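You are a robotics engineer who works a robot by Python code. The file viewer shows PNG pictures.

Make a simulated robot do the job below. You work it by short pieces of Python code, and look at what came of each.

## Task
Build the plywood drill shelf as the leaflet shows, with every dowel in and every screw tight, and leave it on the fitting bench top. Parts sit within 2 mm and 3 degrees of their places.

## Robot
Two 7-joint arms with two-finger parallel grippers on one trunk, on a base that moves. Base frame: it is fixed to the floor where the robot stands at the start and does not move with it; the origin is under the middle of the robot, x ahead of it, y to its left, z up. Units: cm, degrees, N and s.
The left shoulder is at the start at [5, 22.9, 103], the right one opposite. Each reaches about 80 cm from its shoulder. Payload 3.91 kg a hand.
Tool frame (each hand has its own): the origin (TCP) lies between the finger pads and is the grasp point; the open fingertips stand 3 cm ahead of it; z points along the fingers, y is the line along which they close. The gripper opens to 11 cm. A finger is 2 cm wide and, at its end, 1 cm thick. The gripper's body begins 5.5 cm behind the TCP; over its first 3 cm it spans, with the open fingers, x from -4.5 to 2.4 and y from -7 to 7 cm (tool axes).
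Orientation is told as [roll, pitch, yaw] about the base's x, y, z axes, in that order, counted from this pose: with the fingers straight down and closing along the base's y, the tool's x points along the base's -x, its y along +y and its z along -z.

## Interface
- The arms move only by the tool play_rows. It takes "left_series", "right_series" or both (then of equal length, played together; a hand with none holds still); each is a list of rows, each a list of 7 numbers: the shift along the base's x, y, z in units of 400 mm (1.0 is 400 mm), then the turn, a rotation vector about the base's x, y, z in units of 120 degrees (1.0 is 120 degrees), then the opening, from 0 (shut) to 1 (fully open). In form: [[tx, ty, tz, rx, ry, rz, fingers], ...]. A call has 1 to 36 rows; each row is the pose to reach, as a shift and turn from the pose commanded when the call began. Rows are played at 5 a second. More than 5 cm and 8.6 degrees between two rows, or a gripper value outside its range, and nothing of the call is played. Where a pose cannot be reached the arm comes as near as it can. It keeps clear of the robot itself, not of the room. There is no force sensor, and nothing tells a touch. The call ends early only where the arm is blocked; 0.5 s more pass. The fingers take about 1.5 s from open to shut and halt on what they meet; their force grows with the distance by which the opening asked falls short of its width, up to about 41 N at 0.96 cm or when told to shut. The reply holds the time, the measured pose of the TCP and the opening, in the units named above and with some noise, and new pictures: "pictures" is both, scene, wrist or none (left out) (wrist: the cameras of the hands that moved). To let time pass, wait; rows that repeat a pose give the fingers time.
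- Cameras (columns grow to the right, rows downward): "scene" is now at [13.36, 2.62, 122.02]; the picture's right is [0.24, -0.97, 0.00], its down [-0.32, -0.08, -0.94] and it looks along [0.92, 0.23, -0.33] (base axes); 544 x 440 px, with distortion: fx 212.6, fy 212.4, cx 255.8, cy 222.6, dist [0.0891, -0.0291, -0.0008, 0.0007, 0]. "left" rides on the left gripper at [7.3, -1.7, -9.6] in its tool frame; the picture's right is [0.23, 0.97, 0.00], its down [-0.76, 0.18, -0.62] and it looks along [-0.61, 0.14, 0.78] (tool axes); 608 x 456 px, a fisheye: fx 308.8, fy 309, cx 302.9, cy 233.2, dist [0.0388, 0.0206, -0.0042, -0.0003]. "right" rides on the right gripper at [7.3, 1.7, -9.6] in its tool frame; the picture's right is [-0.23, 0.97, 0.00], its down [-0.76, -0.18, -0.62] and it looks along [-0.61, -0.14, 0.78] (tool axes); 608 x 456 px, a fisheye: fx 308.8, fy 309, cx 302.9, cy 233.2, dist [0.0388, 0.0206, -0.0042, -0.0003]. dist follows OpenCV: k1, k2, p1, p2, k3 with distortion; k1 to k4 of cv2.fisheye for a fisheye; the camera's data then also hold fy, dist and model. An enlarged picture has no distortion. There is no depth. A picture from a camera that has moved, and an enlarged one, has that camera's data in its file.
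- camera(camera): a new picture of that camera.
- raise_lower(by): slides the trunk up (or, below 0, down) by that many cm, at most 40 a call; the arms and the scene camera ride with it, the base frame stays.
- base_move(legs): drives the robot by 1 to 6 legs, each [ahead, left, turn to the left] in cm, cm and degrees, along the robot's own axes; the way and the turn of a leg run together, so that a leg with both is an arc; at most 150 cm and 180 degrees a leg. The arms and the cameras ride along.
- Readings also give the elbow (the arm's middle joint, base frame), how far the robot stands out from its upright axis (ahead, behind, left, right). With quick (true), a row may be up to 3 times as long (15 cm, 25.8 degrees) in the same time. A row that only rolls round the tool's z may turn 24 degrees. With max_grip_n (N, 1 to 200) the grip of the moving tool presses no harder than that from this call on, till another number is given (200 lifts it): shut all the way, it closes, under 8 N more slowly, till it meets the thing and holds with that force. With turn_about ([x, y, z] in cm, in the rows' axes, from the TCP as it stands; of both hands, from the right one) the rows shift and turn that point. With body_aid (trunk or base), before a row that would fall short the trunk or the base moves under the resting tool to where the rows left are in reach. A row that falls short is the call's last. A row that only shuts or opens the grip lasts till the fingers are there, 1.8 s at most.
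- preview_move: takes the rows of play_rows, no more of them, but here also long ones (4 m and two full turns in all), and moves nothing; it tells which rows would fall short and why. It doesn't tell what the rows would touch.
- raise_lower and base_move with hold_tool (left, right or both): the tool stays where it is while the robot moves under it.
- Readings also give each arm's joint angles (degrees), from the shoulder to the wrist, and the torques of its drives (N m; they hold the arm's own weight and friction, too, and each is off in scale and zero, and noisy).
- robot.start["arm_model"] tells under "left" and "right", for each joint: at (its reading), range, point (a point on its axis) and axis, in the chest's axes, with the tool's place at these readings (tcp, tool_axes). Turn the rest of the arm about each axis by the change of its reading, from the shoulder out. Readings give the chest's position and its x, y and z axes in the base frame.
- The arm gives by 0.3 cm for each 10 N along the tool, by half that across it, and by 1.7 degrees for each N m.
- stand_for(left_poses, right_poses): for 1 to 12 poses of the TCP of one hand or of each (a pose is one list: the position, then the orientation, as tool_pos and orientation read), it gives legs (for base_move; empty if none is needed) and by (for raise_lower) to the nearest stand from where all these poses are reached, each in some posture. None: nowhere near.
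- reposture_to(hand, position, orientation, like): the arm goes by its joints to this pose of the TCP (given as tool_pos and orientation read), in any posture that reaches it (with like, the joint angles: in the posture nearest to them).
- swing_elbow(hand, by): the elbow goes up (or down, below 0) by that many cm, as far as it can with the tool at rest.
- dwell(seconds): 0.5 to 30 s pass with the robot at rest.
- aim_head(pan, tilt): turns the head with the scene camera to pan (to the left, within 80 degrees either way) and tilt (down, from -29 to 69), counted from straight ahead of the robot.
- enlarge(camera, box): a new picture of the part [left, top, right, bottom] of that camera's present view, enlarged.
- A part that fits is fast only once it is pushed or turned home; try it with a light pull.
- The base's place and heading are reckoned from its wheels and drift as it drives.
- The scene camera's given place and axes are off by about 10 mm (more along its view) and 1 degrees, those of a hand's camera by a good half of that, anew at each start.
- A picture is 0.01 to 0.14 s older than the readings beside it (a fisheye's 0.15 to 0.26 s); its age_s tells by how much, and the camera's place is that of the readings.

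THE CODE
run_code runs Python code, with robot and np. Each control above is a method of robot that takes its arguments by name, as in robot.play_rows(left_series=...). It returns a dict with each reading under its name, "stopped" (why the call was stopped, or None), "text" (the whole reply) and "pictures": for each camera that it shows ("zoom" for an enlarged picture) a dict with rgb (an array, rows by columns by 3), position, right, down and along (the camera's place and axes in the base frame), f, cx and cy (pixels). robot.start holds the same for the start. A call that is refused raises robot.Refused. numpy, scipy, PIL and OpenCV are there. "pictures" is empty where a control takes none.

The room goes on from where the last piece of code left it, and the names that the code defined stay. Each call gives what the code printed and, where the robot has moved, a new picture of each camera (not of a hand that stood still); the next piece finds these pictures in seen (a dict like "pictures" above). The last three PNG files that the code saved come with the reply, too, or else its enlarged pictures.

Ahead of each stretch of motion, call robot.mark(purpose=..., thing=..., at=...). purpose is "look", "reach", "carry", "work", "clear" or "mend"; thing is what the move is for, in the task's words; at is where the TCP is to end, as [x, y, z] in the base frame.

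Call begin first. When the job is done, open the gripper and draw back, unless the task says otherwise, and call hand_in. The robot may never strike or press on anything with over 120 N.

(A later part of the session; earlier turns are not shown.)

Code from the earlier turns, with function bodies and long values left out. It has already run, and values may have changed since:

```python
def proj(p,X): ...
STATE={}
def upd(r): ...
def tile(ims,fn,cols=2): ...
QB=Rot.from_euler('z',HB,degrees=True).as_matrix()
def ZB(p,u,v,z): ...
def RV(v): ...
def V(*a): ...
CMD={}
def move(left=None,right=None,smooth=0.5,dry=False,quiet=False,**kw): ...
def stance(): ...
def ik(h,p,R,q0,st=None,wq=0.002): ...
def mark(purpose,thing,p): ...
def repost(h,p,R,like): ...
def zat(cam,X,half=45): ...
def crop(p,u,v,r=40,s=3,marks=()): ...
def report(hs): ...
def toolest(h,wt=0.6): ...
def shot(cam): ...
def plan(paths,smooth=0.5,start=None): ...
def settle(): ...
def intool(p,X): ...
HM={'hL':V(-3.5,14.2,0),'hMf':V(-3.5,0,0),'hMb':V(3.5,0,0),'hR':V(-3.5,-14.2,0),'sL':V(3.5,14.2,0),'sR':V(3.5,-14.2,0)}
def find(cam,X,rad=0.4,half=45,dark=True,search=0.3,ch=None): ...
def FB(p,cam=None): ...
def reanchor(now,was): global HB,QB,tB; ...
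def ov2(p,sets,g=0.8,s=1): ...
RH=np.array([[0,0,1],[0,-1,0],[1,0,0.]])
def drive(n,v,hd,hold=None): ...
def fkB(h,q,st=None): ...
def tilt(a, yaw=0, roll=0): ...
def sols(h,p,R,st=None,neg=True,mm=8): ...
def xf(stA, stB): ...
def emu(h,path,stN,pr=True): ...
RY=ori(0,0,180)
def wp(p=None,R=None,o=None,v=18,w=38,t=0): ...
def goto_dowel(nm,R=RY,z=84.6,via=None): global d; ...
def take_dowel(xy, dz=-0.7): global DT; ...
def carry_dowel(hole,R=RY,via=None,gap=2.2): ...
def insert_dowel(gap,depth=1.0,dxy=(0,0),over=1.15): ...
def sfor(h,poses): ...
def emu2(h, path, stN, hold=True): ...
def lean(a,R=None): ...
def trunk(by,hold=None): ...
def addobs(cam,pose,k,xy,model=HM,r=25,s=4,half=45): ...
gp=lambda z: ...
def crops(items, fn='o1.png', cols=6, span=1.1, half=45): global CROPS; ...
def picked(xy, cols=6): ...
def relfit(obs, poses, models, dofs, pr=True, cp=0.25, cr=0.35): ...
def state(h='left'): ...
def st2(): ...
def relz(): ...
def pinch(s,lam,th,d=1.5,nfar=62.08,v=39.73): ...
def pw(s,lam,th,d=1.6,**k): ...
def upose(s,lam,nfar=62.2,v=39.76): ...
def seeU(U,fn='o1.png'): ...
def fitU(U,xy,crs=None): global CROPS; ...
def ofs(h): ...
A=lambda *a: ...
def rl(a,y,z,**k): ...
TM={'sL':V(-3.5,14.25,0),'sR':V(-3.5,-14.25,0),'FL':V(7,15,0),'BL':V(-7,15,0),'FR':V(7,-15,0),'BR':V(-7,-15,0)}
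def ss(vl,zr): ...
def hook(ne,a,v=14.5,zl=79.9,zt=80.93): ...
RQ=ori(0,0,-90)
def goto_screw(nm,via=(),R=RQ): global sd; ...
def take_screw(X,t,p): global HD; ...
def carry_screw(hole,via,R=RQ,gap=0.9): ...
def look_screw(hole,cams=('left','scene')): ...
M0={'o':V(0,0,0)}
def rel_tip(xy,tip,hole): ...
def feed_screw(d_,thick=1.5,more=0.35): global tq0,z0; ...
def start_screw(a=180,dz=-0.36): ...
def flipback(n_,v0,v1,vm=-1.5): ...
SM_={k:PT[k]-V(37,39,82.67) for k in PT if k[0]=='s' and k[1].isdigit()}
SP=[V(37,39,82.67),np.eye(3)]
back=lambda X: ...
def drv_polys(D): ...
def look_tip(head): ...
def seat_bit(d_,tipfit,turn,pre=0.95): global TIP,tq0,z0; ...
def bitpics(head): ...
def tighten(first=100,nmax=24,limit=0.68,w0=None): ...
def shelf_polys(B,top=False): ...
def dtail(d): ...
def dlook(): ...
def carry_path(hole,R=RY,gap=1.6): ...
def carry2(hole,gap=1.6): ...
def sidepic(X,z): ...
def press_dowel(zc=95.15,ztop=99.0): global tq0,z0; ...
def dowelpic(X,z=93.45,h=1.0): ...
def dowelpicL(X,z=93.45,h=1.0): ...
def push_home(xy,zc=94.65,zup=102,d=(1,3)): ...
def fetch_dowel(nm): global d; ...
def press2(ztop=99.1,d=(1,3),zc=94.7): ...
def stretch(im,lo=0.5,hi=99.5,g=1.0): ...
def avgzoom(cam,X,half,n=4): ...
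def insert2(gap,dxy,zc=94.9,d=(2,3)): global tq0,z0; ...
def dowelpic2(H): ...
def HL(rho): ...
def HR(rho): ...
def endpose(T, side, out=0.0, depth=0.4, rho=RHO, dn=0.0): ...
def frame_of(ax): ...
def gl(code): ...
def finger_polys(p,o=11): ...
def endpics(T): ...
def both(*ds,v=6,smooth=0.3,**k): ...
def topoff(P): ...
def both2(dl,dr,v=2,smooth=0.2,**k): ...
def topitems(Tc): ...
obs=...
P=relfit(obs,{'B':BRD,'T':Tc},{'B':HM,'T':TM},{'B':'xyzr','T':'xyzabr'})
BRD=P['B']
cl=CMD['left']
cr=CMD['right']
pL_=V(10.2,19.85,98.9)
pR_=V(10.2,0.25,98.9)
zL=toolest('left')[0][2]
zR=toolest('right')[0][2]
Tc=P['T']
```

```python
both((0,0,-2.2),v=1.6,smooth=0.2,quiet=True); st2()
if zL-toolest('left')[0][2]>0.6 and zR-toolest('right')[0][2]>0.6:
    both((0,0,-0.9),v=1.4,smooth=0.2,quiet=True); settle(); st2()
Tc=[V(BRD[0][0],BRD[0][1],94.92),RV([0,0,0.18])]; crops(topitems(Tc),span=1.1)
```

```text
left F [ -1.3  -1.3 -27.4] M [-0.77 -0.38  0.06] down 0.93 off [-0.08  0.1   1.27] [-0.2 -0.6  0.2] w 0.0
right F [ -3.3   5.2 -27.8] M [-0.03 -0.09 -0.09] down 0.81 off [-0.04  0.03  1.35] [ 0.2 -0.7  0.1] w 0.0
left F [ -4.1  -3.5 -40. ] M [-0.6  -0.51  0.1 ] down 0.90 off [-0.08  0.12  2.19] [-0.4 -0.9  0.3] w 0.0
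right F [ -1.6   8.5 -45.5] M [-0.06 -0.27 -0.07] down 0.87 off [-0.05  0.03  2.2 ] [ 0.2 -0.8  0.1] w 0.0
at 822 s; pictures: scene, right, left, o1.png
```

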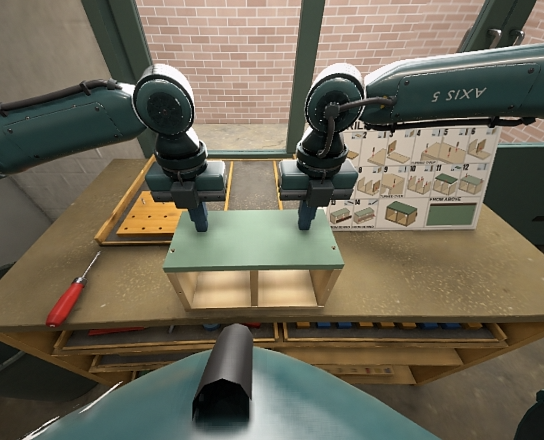

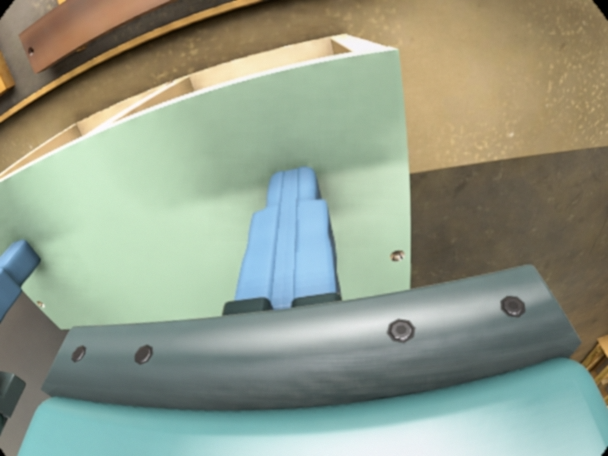

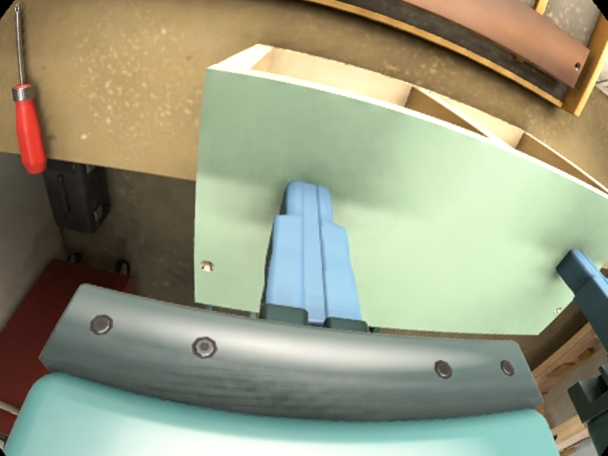

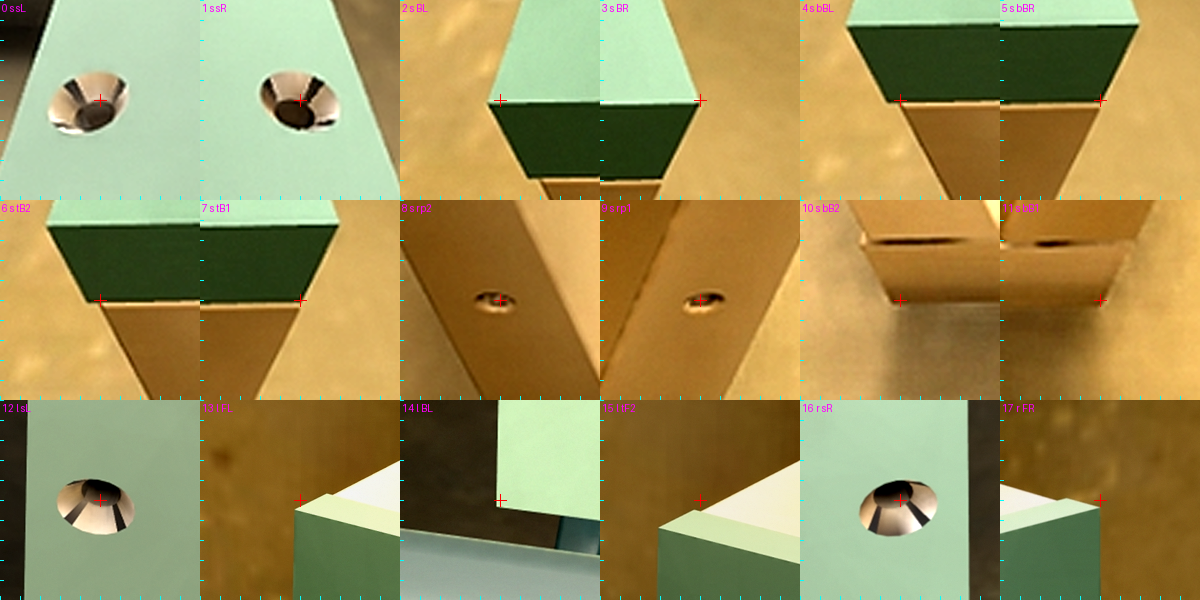

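```python
mark('clear','top',V(10.2,19.85,103))
both((0,0,2.4),(2.0,0,7.2),v=[6,12],quiet=True)
TOPB=Tc
ims=[]
for X_ in (V(1.4,24.3,93.4),V(1.4,10.05,93.4),V(1.4,-4.2,93.4)):
    p=zat('scene',X_,45); ims.append(stretch(crop(p,*proj(FB(p),X_)[0],50,4)))
for cam,X_ in (('left',V(15.4,24.3,93.4)),('left',V(15.4,10.05,93.4)),('right',V(15.4,-4.2,93.4))):
    p=zat(cam,X_,45); ims.append(stretch(crop(p,*proj(FB(p),X_)[0],200,1),g=1.5))
tile(ims,'o1.png',3)
```

```text
at 825 s; pictures: scene, right, left, o1.png
```

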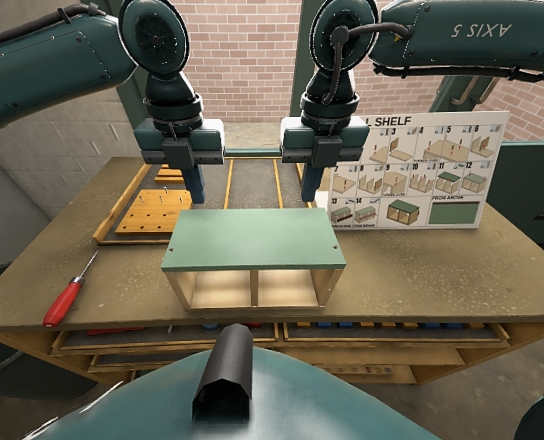

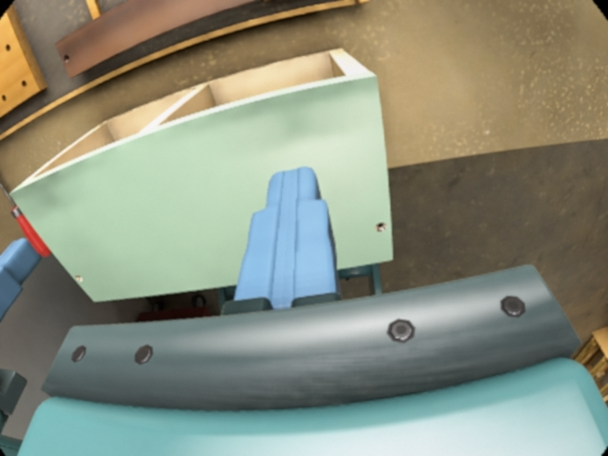

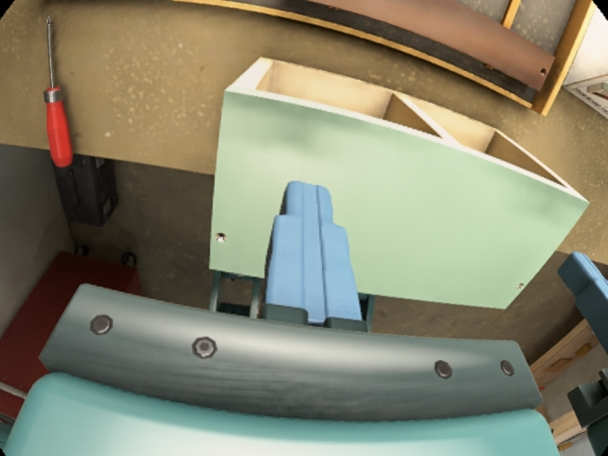

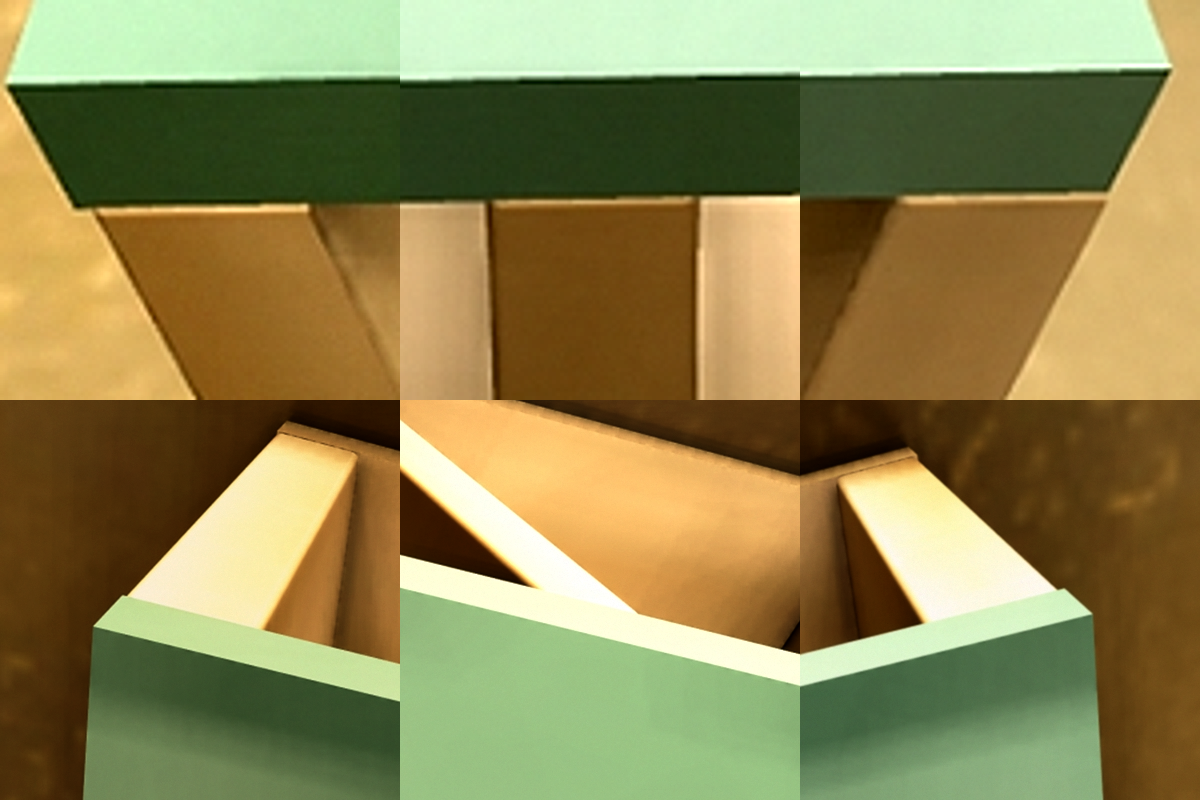

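```python
print(SM_,M0,SP)
stN2=V(-30.5,28.1,118.5,-32.6)
a_=xf(stance(),stN2)(CMD['right']); print(a_[0], xf(stance(),stN2)(CMD['left'])[0])
G=V(6.65,10.05,86.4)
for pa in ([wp(V(-3,4,104),tilt(20,-10),o=5,v=24),wp(V(-3,10,91),tilt(60),v=20),wp(V(2,10.05,87.2),tilt(80),v=12),wp(G,RH,v=6)],
           [wp(V(-3,4,104),tilt(20,-10),o=5,v=24),wp(V(-3,10,88),tilt(75),v=20),wp(V(1,10.05,86.4),RH,v=12),wp(G,RH,v=6)]):
    emu('right',pa,stN2)
    s_=plan({'right':pa},0.5,start={'right':a_})['right']; q=np.array(STATE['right_joint angles'])
    for i,r_ in enumerate(s_):
        q,e,el=ik('right',r_[0],r_[1],q,st=stN2,wq=0.01)
        if i%3==0 or i==len(s_)-1: print(r_[0].round(),q.round(),round(e,2),el.round())
```

```text
{'s0': array([-1.77, -5.95, -0.01]), 's1': array([-1.78,  0.  ,  0.  ]), 's2': array([-1.76,  5.98,  0.  ]), 's3': array([ 3.2 , -5.98,  0.  ]), 's4': array([ 3.24, -0.03, -0.  ]), 's5': array([3.16, 6.1 , 0.  ])} {'o': array([0., 0., 0.])} [array([37.  , 39.  , 82.67]), array([[1., 0., 0.],
       [0., 1., 0.],
       [0., 0., 1.]])]
[ -0.55  -3.53 112.17] [  9.93  13.04 112.17]
19 19 right hand would fall short: row 10, 11, 12, 13, 14, 15, 16, 17, 18, 19 (row 10: joint 5 at its end (1 is at the shoulder); short by 1.7 cm and 5.0 degrees; another posture of the arm reaches the last pose; with body_aid the robot looks for a place from which 
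[ -1.  -3. 112.] [ 120.   32. -104.  104.  -66.   86.   67.] 0.0 [-26. -19. 132.]
[ -2.   2. 107.] [ 117.   32. -105.  122.  -83.   73.   73.] 0.01 [-26. -20. 131.]
[ -3.   6. 100.] [ 108.   29. -111.  138. -123.   68.   93.] 0.02 [-23. -20. 126.]
[-3.  9. 93.] [ 116.   -7. -143.  139. -164.   74.  148.] 1.11 [-12.  -5. 130.]
[ 1. 10. 88.] [ 101.  -21. -147.  124. -164.   94.  152.] 4.76 [ -8.   1. 122.]
[ 5. 10. 87.] [  96.  -22. -147.  112. -164.   96.  151.] 6.76 [ -8.   2. 120.]
[ 7. 10. 86.] [  94.  -23. -147.  107. -164.   95.  150.] 7.5 [ -8.   2. 119.]
21 21 right hand would fall short: row 10, 11, 12, 13, 14, 15, 16, 17, 18, 19, 20, 21 (row 10: joint 5 at its end (1 is at the shoulder); short by 1.6 cm and 5.0 degrees; another posture of the arm reaches the last pose; with body_aid the robot looks for a place fro
[ -1.  -3. 112.] [ 120.   32. -104.  104.  -66.   86.   67.] 0.0 [-26. -19. 132.]
[ -2.   2. 107.] [ 117.   32. -105.  122.  -83.   73.   73.] 0.01 [-26. -20. 131.]
[ -3.   5. 100.] [ 108.   30. -111.  138. -123.   68.   93.] 0.01 [-24. -20. 126.]
[-3.  8. 94.] [ 117.   -5. -143.  140. -164.   74.  148.] 1.16 [-13.  -6. 131.]
[-2. 10. 88.] [  99.  -20. -147.  128. -164.  100.  153.] 5.25 [ -8.   1. 121.]
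[ 2. 10. 86.] [  93.  -23. -147.  115. -164.  103.  152.] 7.77 [ -8.   2. 118.]
[ 6. 10. 86.] [  94.  -23. -147.  109. -164.   97.  151.] 7.56 [ -8.   2. 119.]
[ 7. 10. 86.] [  94.  -23. -147.  107. -164.   95.  150.] 7.5 [ -8.   2. 119.]
at 825 s; pictures: scene
```

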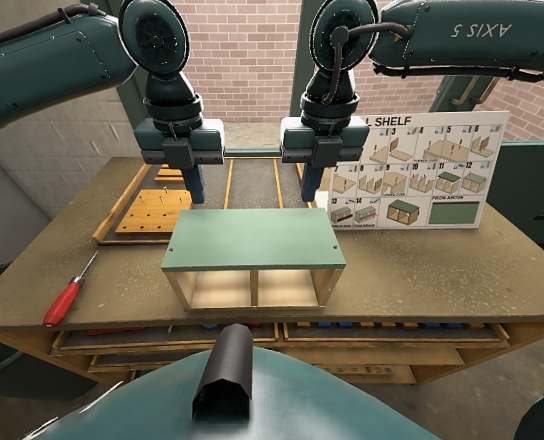

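```python
mark('reach','screw',V(35.2,33,84.2))
trunk(9)
drive(-30.5,28.1,-32.6)
r=upd(robot.aim_head(pan=22,tilt=42))
HM.update({'TsL':V(3.5,-14.25,15.5),'TsR':V(3.5,14.25,15.5),'TBL':V(7,-15,15.5),'TBR':V(7,15,15.5),'TFL':V(-7,-15,15.5),'TFR':V(-7,15,15.5)})
crops([('scene','B',BRD,HM,k) for k in ('TsL','TsR','TBL','TBR','rp2','rp1','bB2','bB1')]+[('left','B',BRD,HM,k) for k in ('TFL','TsL')]+[('right','B',BRD,HM,k) for k in ('TsR','TFR')],span=1.8)
```

```text
stopped: None [-30.08  10.95 118.55  -0.28]
left cmd [ 12.2   19.85 112.  ] [  0.   0. 180.] | off [-0.08  0.06 -0.34] [-0.03  0.07 -0.24] [-0.02 -0.09  0.16] [-0.1  -0.1   0.27] | w 0.0 
   q [100.6, 30.1, -80.6, 102.0, 102.3, -102.2, -105.5] tq [14.53, -1.08, 5.02, -0.42, -0.05, 0.02, 0.1] elbow [  2.  48. 124.]
right cmd [ 12.2    0.25 112.  ] [  0.   0. 180.] | off [-0.13  0.2  -0.03] [-0.14  0.08 -0.14] [0.   0.02 0.07] [-0.   -0.1  -0.03] | w 0.0 
   q [119.7, 31.6, -103.9, 102.8, -65.1, 87.0, 67.1] tq [14.43, 1.51, 6.8, -1.85, 0.06, -0.04, 0.1] elbow [ -1. -26. 132.]
stopped: None t 829.1 [-30.41  28.19 118.49 -31.75]
left cmd [ 10.29  13.75 111.75] [  0.1   0.  148.6] | off [-0.02  0.    0.04] [ 0.02 -0.   -0.04] [0. 0. 0.] [-0.06 -0.14  0.06] | w 0.0 
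   q [100.6, 30.1, -80.6, 102.0, 102.3, -102.2, -105.5] tq [14.46, -0.23, 5.08, -0.1, 0.01, 0.01, 0.07] elbow [ 17.  42. 124.]
right cmd [ -0.05  -2.94 111.86] [ -0.1  -0.  148.6] | off [-0.07  0.01  0.01] [ 0.07 -0.01 -0.01] [0. 0. 0.] [ 0.   -0.02 -0.09] | w 0.0 
   q [119.6, 31.6, -103.9, 102.8, -65.1, 87.0, 67.0] tq [14.12, 1.96, 6.87, -1.75, 0.05, -0.04, 0.09] elbow [-25. -19. 132.]
at 831 s; pictures: scene, right, left, o1.png
```

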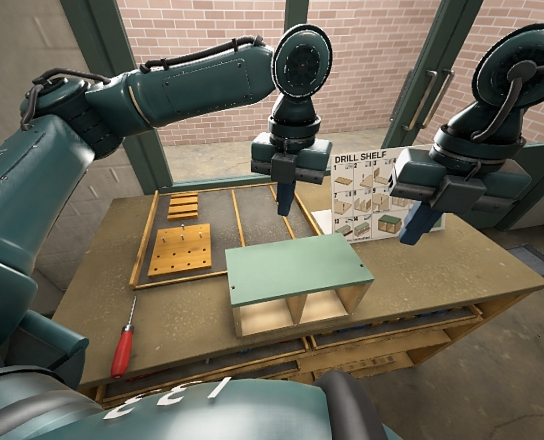

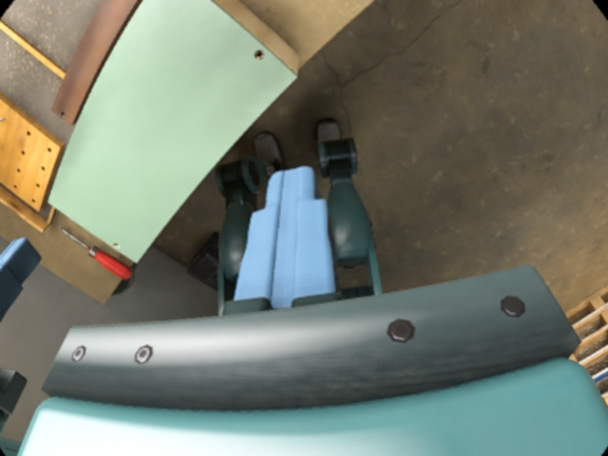

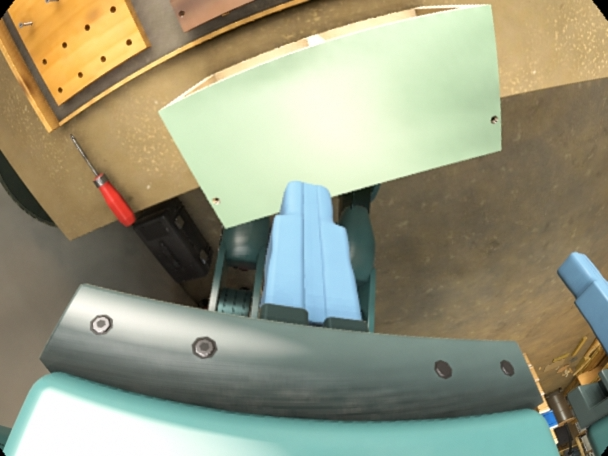

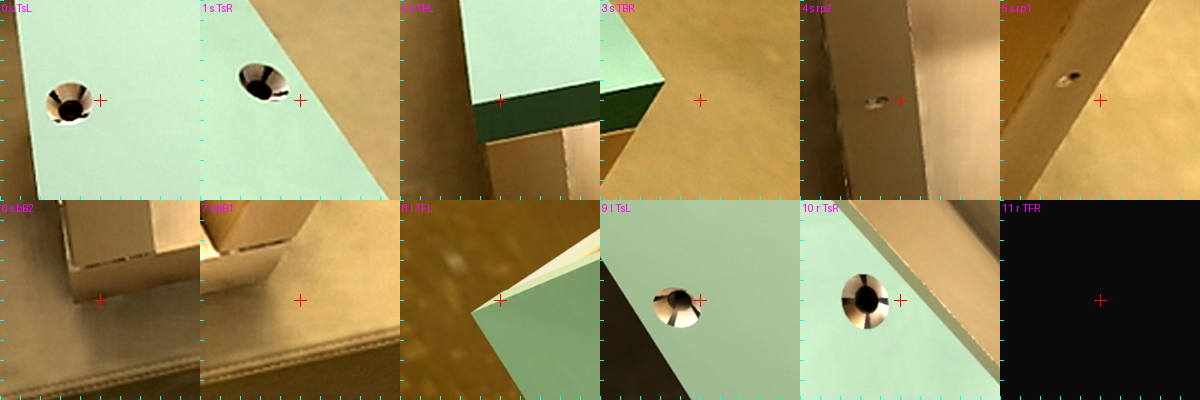

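```python
obs=picked({0:(69,104),1:(264,82),2:(472,105),3:(665,82),4:(876,102),5:(1068,79),6:(75,303),7:(265,285),8:(471,312),9:(677,307),10:(866,301)})
Bnow=relfit(obs,{'B':BRD},{'B':HM},{'B':'xyzr'})['B']
BRD=[V(8.3,10.07,79.44),RV([0,0,180.15])]
reanchor(Bnow,BRD)
G=V(6.6,10.07,86.45)
q=np.array(STATE['right_joint angles'])
for goal,R_ in ((V(-4,-2,100),tilt(80,-10)),(V(-4,2,97),tilt(85,-10)),(V(-3,10,86.45),RH),(G,RH)):
    b=sorted(sols('right',goal,R_,neg=True),key=lambda x:-x[0]); print(goal,[(round(x[0]),np.round(x[2]).astype(int).tolist()) for x in b[:5]])
```

```text
B [ 8.64 10.61 79.47] [   0.      0.   -179.06]
{'left': array([-0.01, -0.03, -0.02, -0.03, -0.02,  0.06]), 'right': array([ 0.02, -0.05, -0.01, -0.05, -0.01, -0.  ]), 'scene': array([-0.01,  0.08,  0.03, -0.09,  0.01,  0.01])}
[('sTsL', (0.2, -0.2)), ('sTsR', (-0.1, 0.3)), ('sTBL', (0.2, -0.3)), ('sTBR', (0.0, 0.0)), ('srp2', (-0.4, 0.2)), ('srp1', (-0.2, 0.5)), ('sbB2', (-0.1, 0.2)), ('sbB1', (0.4, -0.8)), ('lTFL', (0.0, -0.0)), ('lTsL', (-0.0, 0.0)), ('rTsR', (-0.0, 0.0))]
stance [-30.5   28.19 118.49 -32.56]
[ -4.  -2. 100.] []
[-4.  2. 97.] [(13, [-29, -5, -18, 131, 21, -23, 148]), (13, [72, 35, -130, 131, -43, -87, -66]), (13, [63, 40, -120, 131, -46, -81, -73]), (13, [52, 44, -108, 131, -49, -74, -79]), (13, [40, 45, -95, 131, -51, -67, -86])]
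[-3.   10.   86.45] [(37, [13, 32, -81, 107, -84, -47, -73]), (37, [-18, 17, -43, 107, -119, -15, -60]), (37, [32, 32, -103, 107, -75, -63, -69]), (37, [4, 30, -70, 107, -89, -39, -73]), (37, [-4, 27, -60, 107, -96, -30, -73])]
[ 6.6  10.07 86.45] [(44, [35, 21, -94, 94, -68, -52, -69]), (44, [27, 21, -84, 94, -72, -45, -73]), (43, [43, 20, -103, 94, -63, -59, -66]), (43, [20, 20, -74, 94, -77, -38, -76]), (40, [12, 17, -65, 94, -81, -31, -78])]
at 831 s; pictures: none, as the robot has not moved
```

```python
goal=V(-7,-8,92); Rg=tilt(88,-25)
b=sorted(sols('right',goal,Rg,neg=True),key=lambda x:-x[0]); print([(round(x[0]),np.round(x[2]).astype(int).tolist()) for x in b[:8]])
q=np.array(STATE['right_joint angles']); q1=ik('right',goal,Rg,V(40,40,-100,115,-65,-55,-65))[0]; print(q1.round())
for s in np.linspace(0,1,11):
    X_,R_,E_,W_=fkB('right',q*(1-s)+q1*s); print(X_.round(),R_[:,2].round(1),E_.round(),W_.round())
X,t,p,im=goto_screw('s0',via=[wp(V(24,26,104),RV([0,0,40])@RY,o=2.2,v=24)]); im.resize((400,400)).save('o1.png')
```

```text
[(23, [2, 48, -56, 121, -68, -53, -79]), (23, [55, 50, -119, 121, -55, -84, -61]), (23, [14, 52, -70, 121, -66, -61, -75]), (23, [-7, 43, -44, 121, -70, -45, -83]), (23, [-26, 13, -14, 121, -61, -12, -114]), (23, [42, 53, -103, 121, -59, -77, -66]), (23, [28, 54, -87, 121, -63, -69, -71]), (23, [-14, 36, -34, 121, -71, -36, -88])]
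[ 37.  57. -96. 128. -60. -75. -72.]
[ -1.  -3. 112.] [ 0.  0. -1.] [-26. -19. 132.] [ -1.  -3. 131.]
[  2.   0. 107.] [ 0.1  0.3 -1. ] [-26. -21. 128.] [ -1.  -5. 126.]
[  3.   4. 104.] [ 0.2  0.5 -0.8] [-26. -22. 124.] [ -1.  -6. 120.]
[  4.   6. 102.] [ 0.4  0.6 -0.7] [-27. -23. 120.] [ -3.  -6. 115.]
[  5.   7. 101.] [ 0.5  0.7 -0.5] [-28. -23. 117.] [ -5.  -6. 111.]
[  6.   7. 101.] [ 0.7  0.7 -0.3] [-30. -23. 113.] [ -7.  -6. 106.]
[  6.   6. 100.] [ 0.8  0.6 -0.1] [-32. -23. 110.] [-10.  -5. 102.]
[ 5.  3. 98.] [ 0.9  0.4 -0. ] [-35. -23. 108.] [-13.  -4.  99.]
[ 2. -1. 97.] [1.  0.1 0. ] [-37. -22. 106.] [-17.  -3.  96.]
[-2. -4. 94.] [ 1.  -0.2  0. ] [-40. -21. 105.] [-20.  -1.  94.]
[-7. -8. 92.] [ 0.9 -0.4 -0. ] [-43. -21. 104.] [-24.   0.  93.]
left cmd [35.23 33.05 85.4 ] [  0.   0. -90.] | off [-0.08 -0.12  0.1 ] [-0.05 -0.09  0.13] [ 0.09  0.29 -0.  ] [ 0.1   0.3  -0.12] | w 2.18 
   q [75.7, 52.4, -93.1, 69.4, 86.9, -73.7, -39.8] tq [15.23, 0.68, 4.57, 0.39, 0.08, -0.1, -0.02] elbow [ 16.  54. 113.]
head [35.35 33.04 82.66] in tool [0.05 0.17 2.81]
at 837 s; pictures: scene, left, o1.png
```

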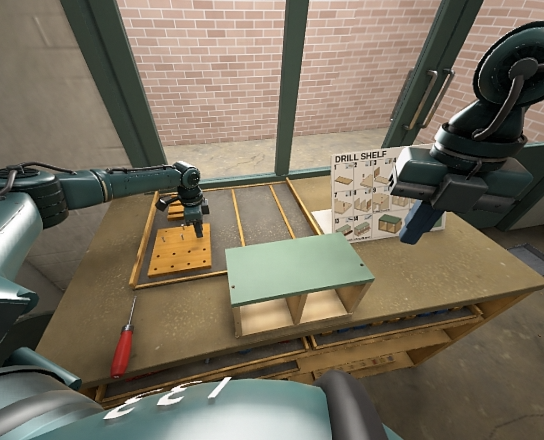

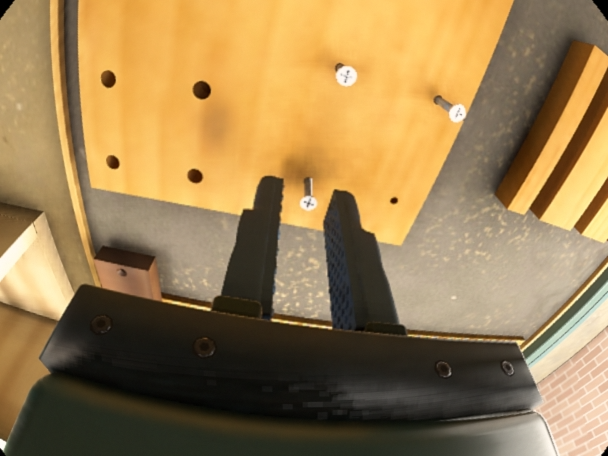

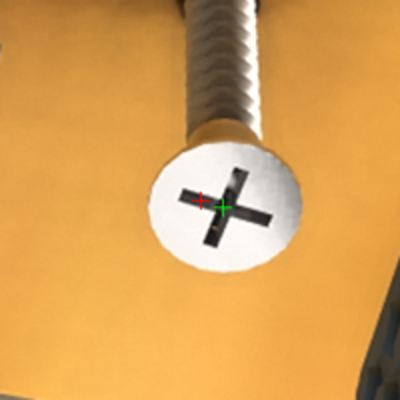

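```python
def handpts(X_,R_,o=11):
    pts=[V(x,y,z) for x in(-1,1) for y in(-o/2-1.5,o/2+1.5) for z in(3,-2)]+[V(x,y,z) for x in(-7,2.4) for y in(-7,7) for z in(-5.5,-10)]+[V(10,y,z) for y in(-1,4) for z in(-10,-15)]
    return X_+np.array(pts)@R_.T
def boxdist(P_,lo,hi): return np.linalg.norm(np.maximum(0,np.maximum(lo-P_,P_-hi)),axis=1).min()
SLO,SHI=V(1.3,-5,77.9),V(15.3,25.1,95)
q=np.array(STATE['right_joint angles'])
for start,goal,Rg in ((None,V(-4,-20,100),tilt(80,-35)),(V(-5,-16,112),V(-4,-20,100),tilt(80,-35)),(V(-5,-16,112),V(-5,-18,96),tilt(85,-35)),(None,V(-4,-24,103),tilt(75,-40))):
    q0=q if start is None else ik('right',start,CMD['right'][1],q,wq=0.01)[0]
    q1,e,el=ik('right',goal,Rg,V(35,55,-90,125,-60,-70,-70)); print(q1.round(),round(e,2))
    ds=[]
    for s in np.linspace(0,1,21):
        X_,R_,E_,W_=fkB('right',q0*(1-s)+q1*s); ds.append(boxdist(handpts(X_,R_,2),SLO,SHI))
    print('  min distance to the shelf %.1f'%min(ds))
```

```text
[ 50.  69. -81. 131. -24. -65. -82.] 0.0
  min distance to the shelf 4.7
[ 50.  69. -81. 131. -24. -65. -82.] 0.0
  min distance to the shelf 5.0
[ 42.  65. -84. 127. -41. -69. -74.] 0.0
  min distance to the shelf 3.1
[ 57.  71. -76. 130.  -6. -65. -89.] 0.0
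  min distance to the shelf 9.1
at 837 s; pictures: none, as the robot has not moved
```

```python
mark('reach','divider',G)
repost('right',V(-4,-24,103),tilt(75,-40),[57,71,-76,130,-6,-65,-89])
pathR=[wp(V(-5.5,-8,92),tilt(85,-25),o=5,v=22),wp(V(-4,7.5,87),tilt(90,-8),v=22),wp(V(-2.5,10.07,86.45),RH,v=12),wp(G-V(1,0,0),v=12),wp(G,v=5)]
move(right=pathR,dry=True)
print(min(boxdist(handpts(r_[0],r_[1],r_[2]),SLO,SHI) for r_ in plan({'right':pathR[:3]})['right']))
def tip_pose(th,G0,piv0,lift=0.0,piv1=1.3):
    # shelf pitched forward by th about its front lower edge, which slides back
    s=th/90.; Rr=RV([0,th,0]); pv=V(piv0+(piv1-piv0)*s,G0[1],77.9+lift)
    return pv+Rr@(G0-V(piv0,G0[1],77.9)),Rr
tp=[wp(tip_pose(a,G,15.3,0.4)[0],tip_pose(a,G,15.3)[1]@RH,w=30) for a in (15,30,45,60,75,90)]
print([w_['p'].round(1) for w_ in tp]); move(right=pathR+tp,dry=True)
```

```text
right cmd [ -4. -24. 103.] [ -0.  75. 140.] | off [-0.08  0.19 -0.01] [-0.06 -0.04 -0.  ] [0.22 0.06 0.11] [0.17 0.12 0.07] | w 0.0 
   q [56.3, 71.4, -76.2, 129.7, -6.4, -64.4, -89.0] tq [10.44, 5.92, 7.26, 2.82, -0.75, -0.16, 0.05] elbow [-46. -23. 112.]
17 rows: every row is in reach
0.7999999999999996
[array([ 6.8, 10.1, 88.8]), array([ 7.4, 10.1, 90.1]), array([ 8.2, 10.1, 90.5]), array([ 9. , 10.1, 90.1]), array([ 9.6, 10.1, 88.9]), array([ 9.8, 10.1, 87. ])]
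32 rows: every row is in reach
at 841 s; pictures: scene, right
```

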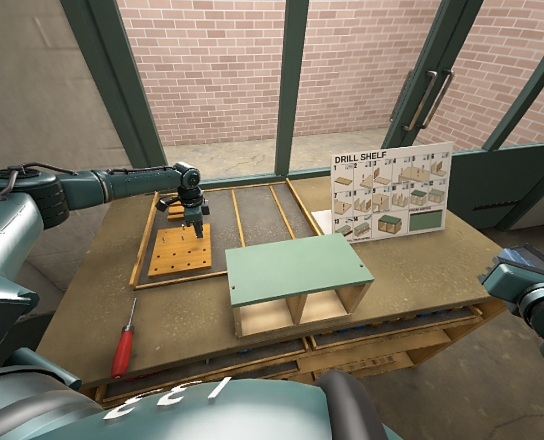

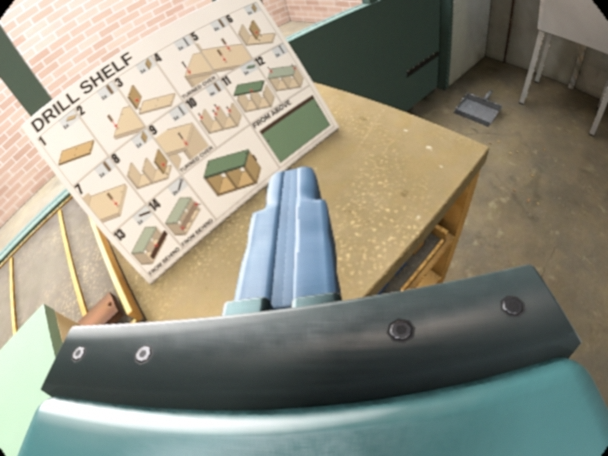

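```python
move(right=pathR[:3]+[wp(G-V(1.2,0,0),v=12)]); settle()
p=shot('right'); ov2(p,[(shelf_polys(BRD),'red')],s=2).save('o1.png')
HM.update({'dBa':V(7,0.75,7),'dBb':V(7,-0.75,7)})
q_=FB(p); print(p['tool'][0]); 
crops([('right','B',BRD,HM,k) for k in ('cF2','cFd2','cFd1','cF1')],fn='o2.png',span=1.2)
```

```text
right cmd [ 5.4  10.07 86.45] [180.  90.   0.] | off [-0.04  0.14 -0.05] [ 0.03 -0.03 -0.07] [ 0.08 -0.01 -0.2 ] [0.09 0.03 0.08] | w 5.01 
   q [35.4, 26.3, -95.8, 103.6, -65.6, -55.9, -73.6] tq [10.38, 0.77, 5.5, 5.71, -0.69, -0.23, 0.05] elbow [-31. -13.  95.]
[ 5.42 10.11 86.45]
at 846 s; pictures: scene, right, o1.png, o2.png
```

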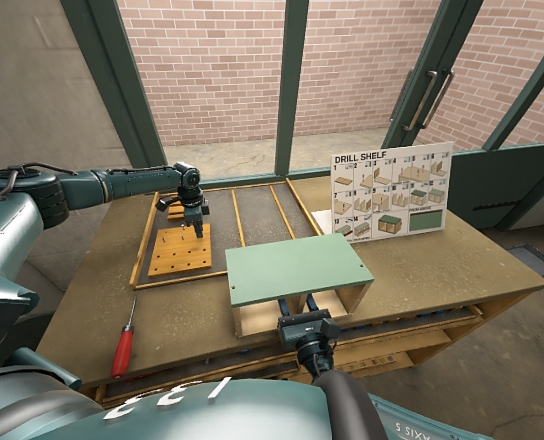

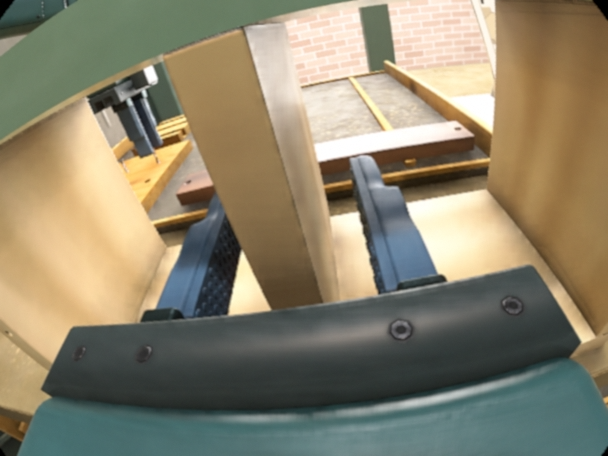

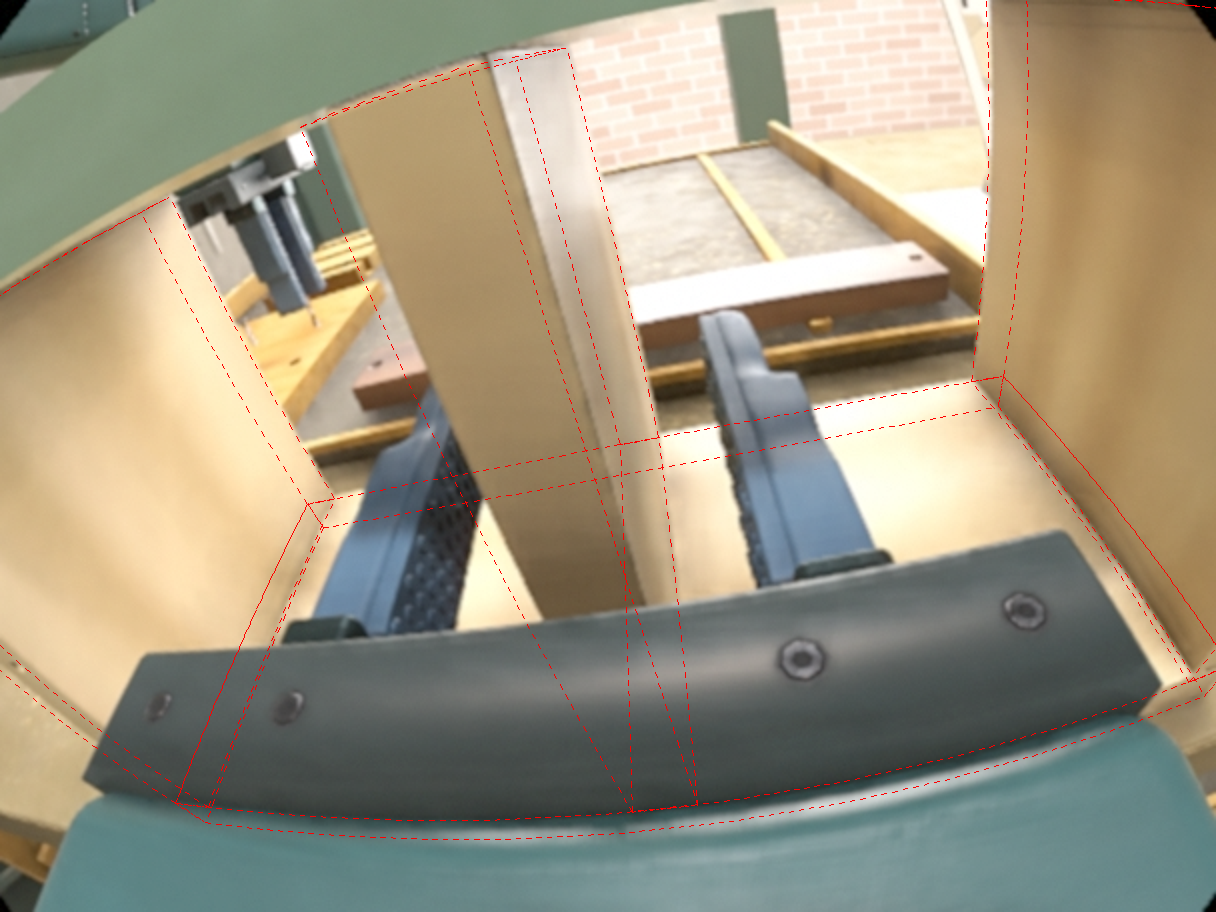

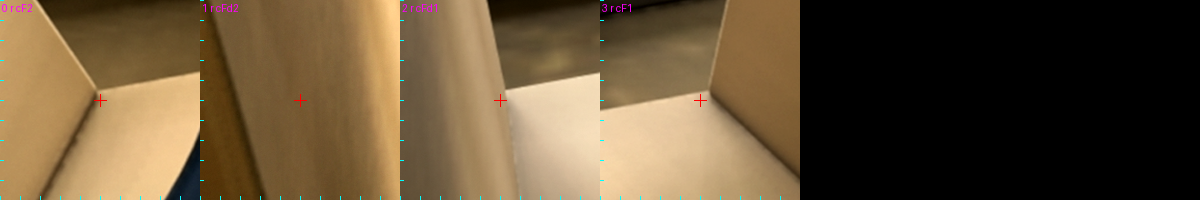

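```python
move(right=[wp(V(6.5,9.93,86.47),o=2.4,v=4),wp(o=0,t=0.3)],smooth=0.2,quiet=True,max_grip_n=200); settle(); report(['right'])
mark('reach','screw',V(35.3,33,84.1))
p,a,b,im=find('left',sd,0.39,dark=False,ch=2,search=0.3); X=ZB(p,a,b,sd[2]); t=intool(p,X); print(t)
take_screw(X,t,p)
holeR=BRD[0]+BRD[1]@HM['TsR']; holeL=BRD[0]+BRD[1]@HM['TsL']; print(holeR,holeL)
carry_screw(holeR,[wp(V(24,24,103),RQ,v=24)])
tip=look_screw(holeR); report(['left'])
```

```text
right cmd [ 6.5   9.93 86.47] [180.  90.   0.] | off [ 0.08  0.18 -0.06] [0.04 0.01 0.05] [-0.04 -0.18  0.24] [ 0.   -0.2   0.28] | w 1.47 
   q [36.2, 25.3, -95.1, 101.8, -65.2, -54.5, -72.8] tq [10.24, 1.24, 5.33, 5.32, -1.16, -0.23, 0.31] elbow [-31. -12.  95.]
[0.05 0.17 2.8 ]
w 0.65 head in tool [-0.01 -0.05  1.45]
[ 4.84 -4.19 94.94] [ 4.76 24.31 94.94]
left cmd [  4.82  -4.09 100.67] [  0.   0. -90.] | off [ 0.06 -0.   -0.08] [-0.02  0.03  0.02] [ 0.07  0.16 -0.06] [ 0.1   0.2  -0.12] | w 0.65 
   q [91.3, -2.4, -89.6, 69.2, 91.2, -90.8, 14.2] tq [16.75, -0.04, 4.44, 0.77, -0.03, 0.06, 0.03] elbow [ 10.  25. 119.]
left cmd [  4.82  -4.09 100.67] [  0.   0. -90.] | off [ 0.08  0.02 -0.04] [0.01 0.06 0.05] [ 0.07  0.14 -0.06] [ 0.1   0.2  -0.12] | w 0.65 
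   q [91.3, -2.3, -89.6, 69.3, 91.2, -90.9, 14.2] tq [17.06, 0.52, 4.37, 0.36, 0.02, -0.03, 0.04] elbow [ 10.  25. 119.]
at 855 s; pictures: scene, right, left, o1.png
```

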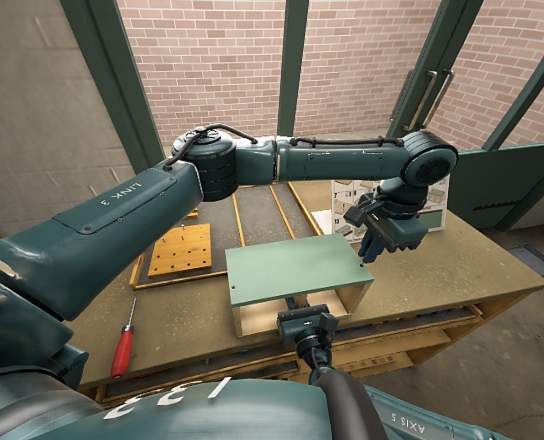

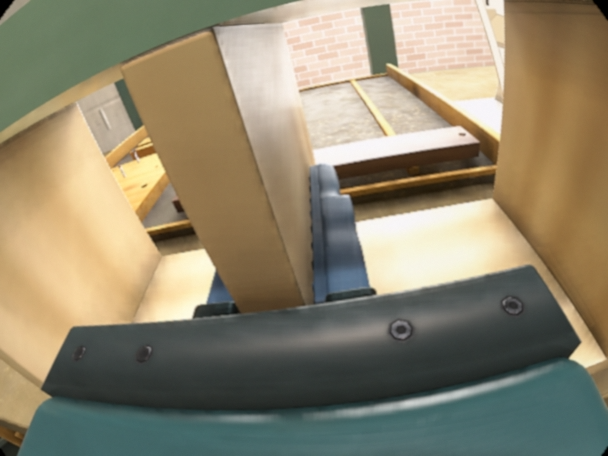

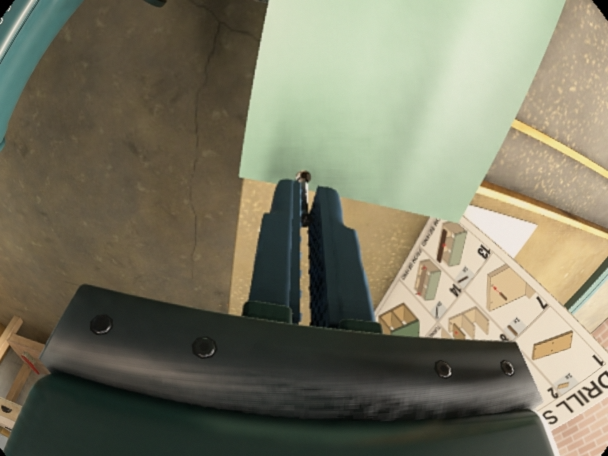

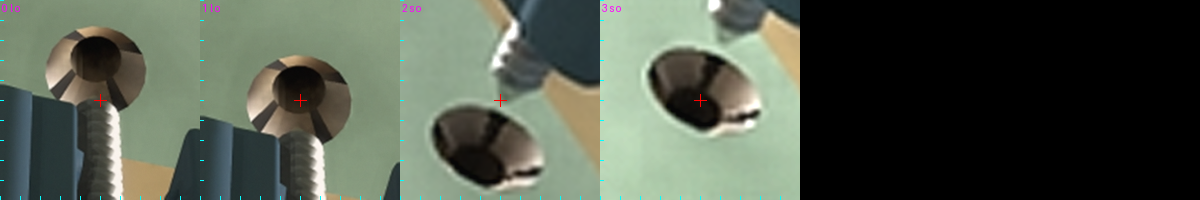

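```python
d_=rel_tip({0:(101,103),1:(299,101),2:(504,97),3:(704,91)},tip,holeR)
F=feed_screw(d_)
def screwpic(hole):
    a=zat('scene',hole,20); b=zat('left',hole,45)
    tile([stretch(crop(a,*proj(FB(a),hole+V(0,0,0.8))[0],150,2)),crop(b,*proj(FB(b),hole+V(0,0,0.8))[0],150,2)],'o1.png')
screwpic(holeR)
```

```text
tip [ 4.84 -4.05 95.77] [0. 0. 0.]
hole [ 4.8  -4.11 95.14] [0. 0. 0.]
{'left': array([ 0.  ,  0.  ,  0.  ,  0.01, -0.  ,  0.  ]), 'scene': array([-0.  , -0.  , -0.  , -0.01,  0.01, -0.01])}
[('lo', (0.0, -0.0)), ('lo', (-0.0, 0.0)), ('so', (0.0, -0.0)), ('so', (-0.0, 0.0))]
hole minus tip [-0.04 -0.05 -0.63]
F [-1.  -2.3  0.8] M [ 0.41 -0.11  0.02] hand down 2.29 off [ 0.09 -0.11  0.19] [ 0.1  0.1 -0. ] w 0.65
at 858 s; pictures: scene, left, o1.png
```

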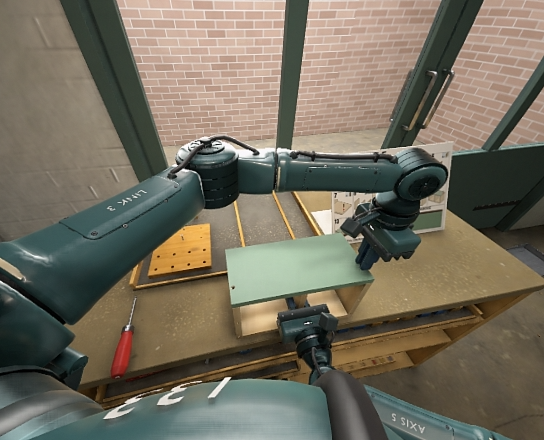

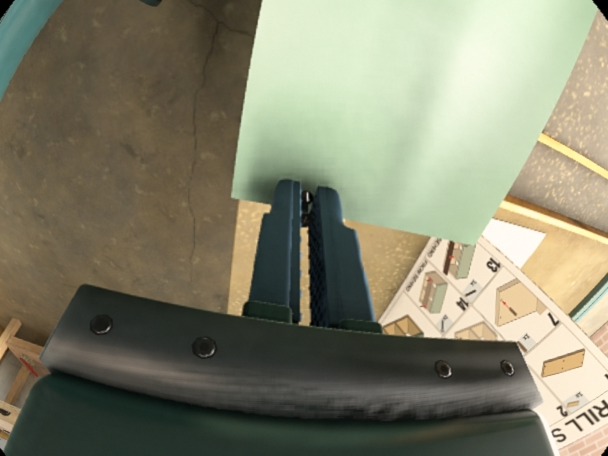

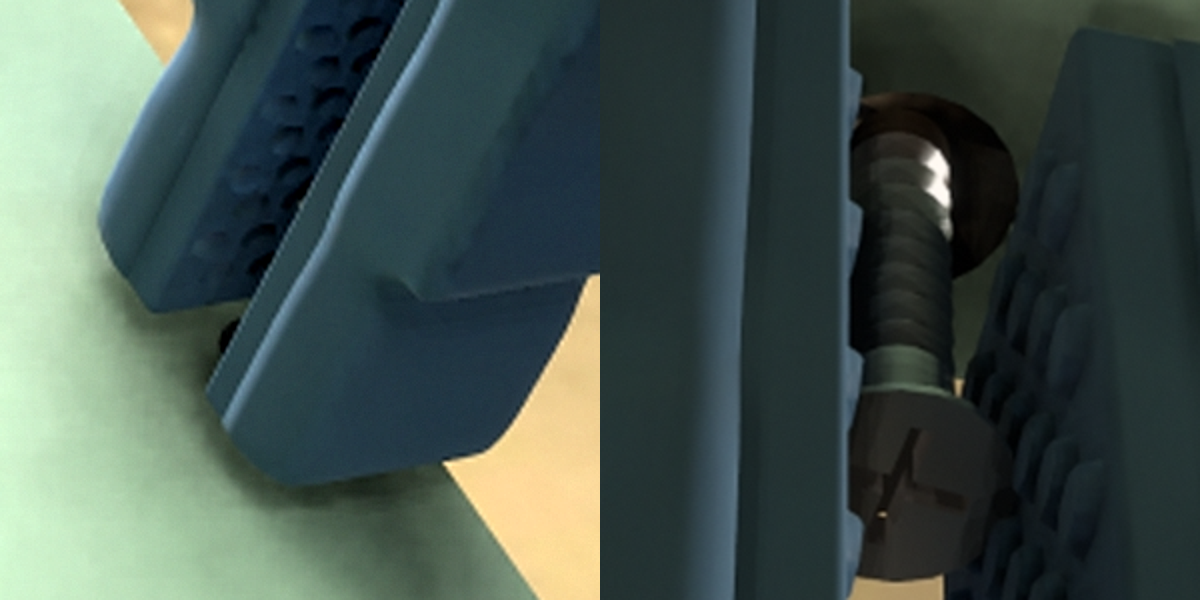

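```python
start_screw(a=175,dz=-0.42)
screwpic(holeR)
```

```text
Traceback (most recent call last):
  File "code295", line 1, in <module>
    start_screw(a=175,dz=-0.42)
    ~~~~~~~~~~~^^^^^^^^^^^^^^^^
  File "code195", line 4, in start_screw
    r=upd(robot.play_rows(left_series=rows)); CMD['left']=seq[-1]
          ~~~~~~~~~~~~~~~^^^^^^^^^^^^^^^^^^
Refused: row 1 steps farther than a row can; nothing moved
at 858 s; pictures: scene
```

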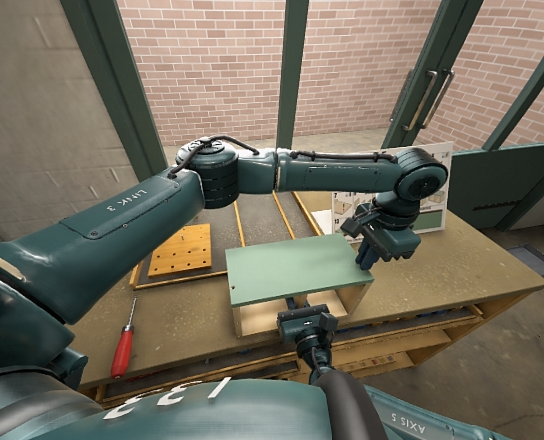

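```python
def start_screw(a=175,dz=-0.42):
    c=CMD['left']; n=int(np.ceil(a/21)); f=lambda i:min(1,0.3*(i+1),0.55+0.45*(i+1)/n)
    seq=[[c[0]+V(0,0,dz*f(i)),RV([0,0,-a*(i+1)/n])@c[1],0] for i in range(n)]
    rows=[[float(x) for x in list(QB@(p-c[0])/40)+[0,0,-a*(i+1)/n/120,0]] for i,(p,R,o) in enumerate(seq)]
    r=upd(robot.play_rows(left_series=rows)); CMD['left']=seq[-1]
    if r['stopped']: print(r['text']); raise RuntimeError
    print('tq7',r['left_joint torques'][6],'q7',r['left_joint angles'][6]); settle(); state(); print(toolest('left')[0])
start_screw(a=175,dz=-0.42)
screwpic(holeR)
```

```text
tq7 -0.06 q7 -160.4
F [-2.2 -2.  -4.5] M [ 0.3  -0.27 -0.12] hand down 2.57 off [-0.01 -0.14  0.33] [ 0.1 -0.2  0.2] w 0.63
[ 4.77 -4.28 98.1 ]
at 860 s; pictures: scene, left, o1.png
```

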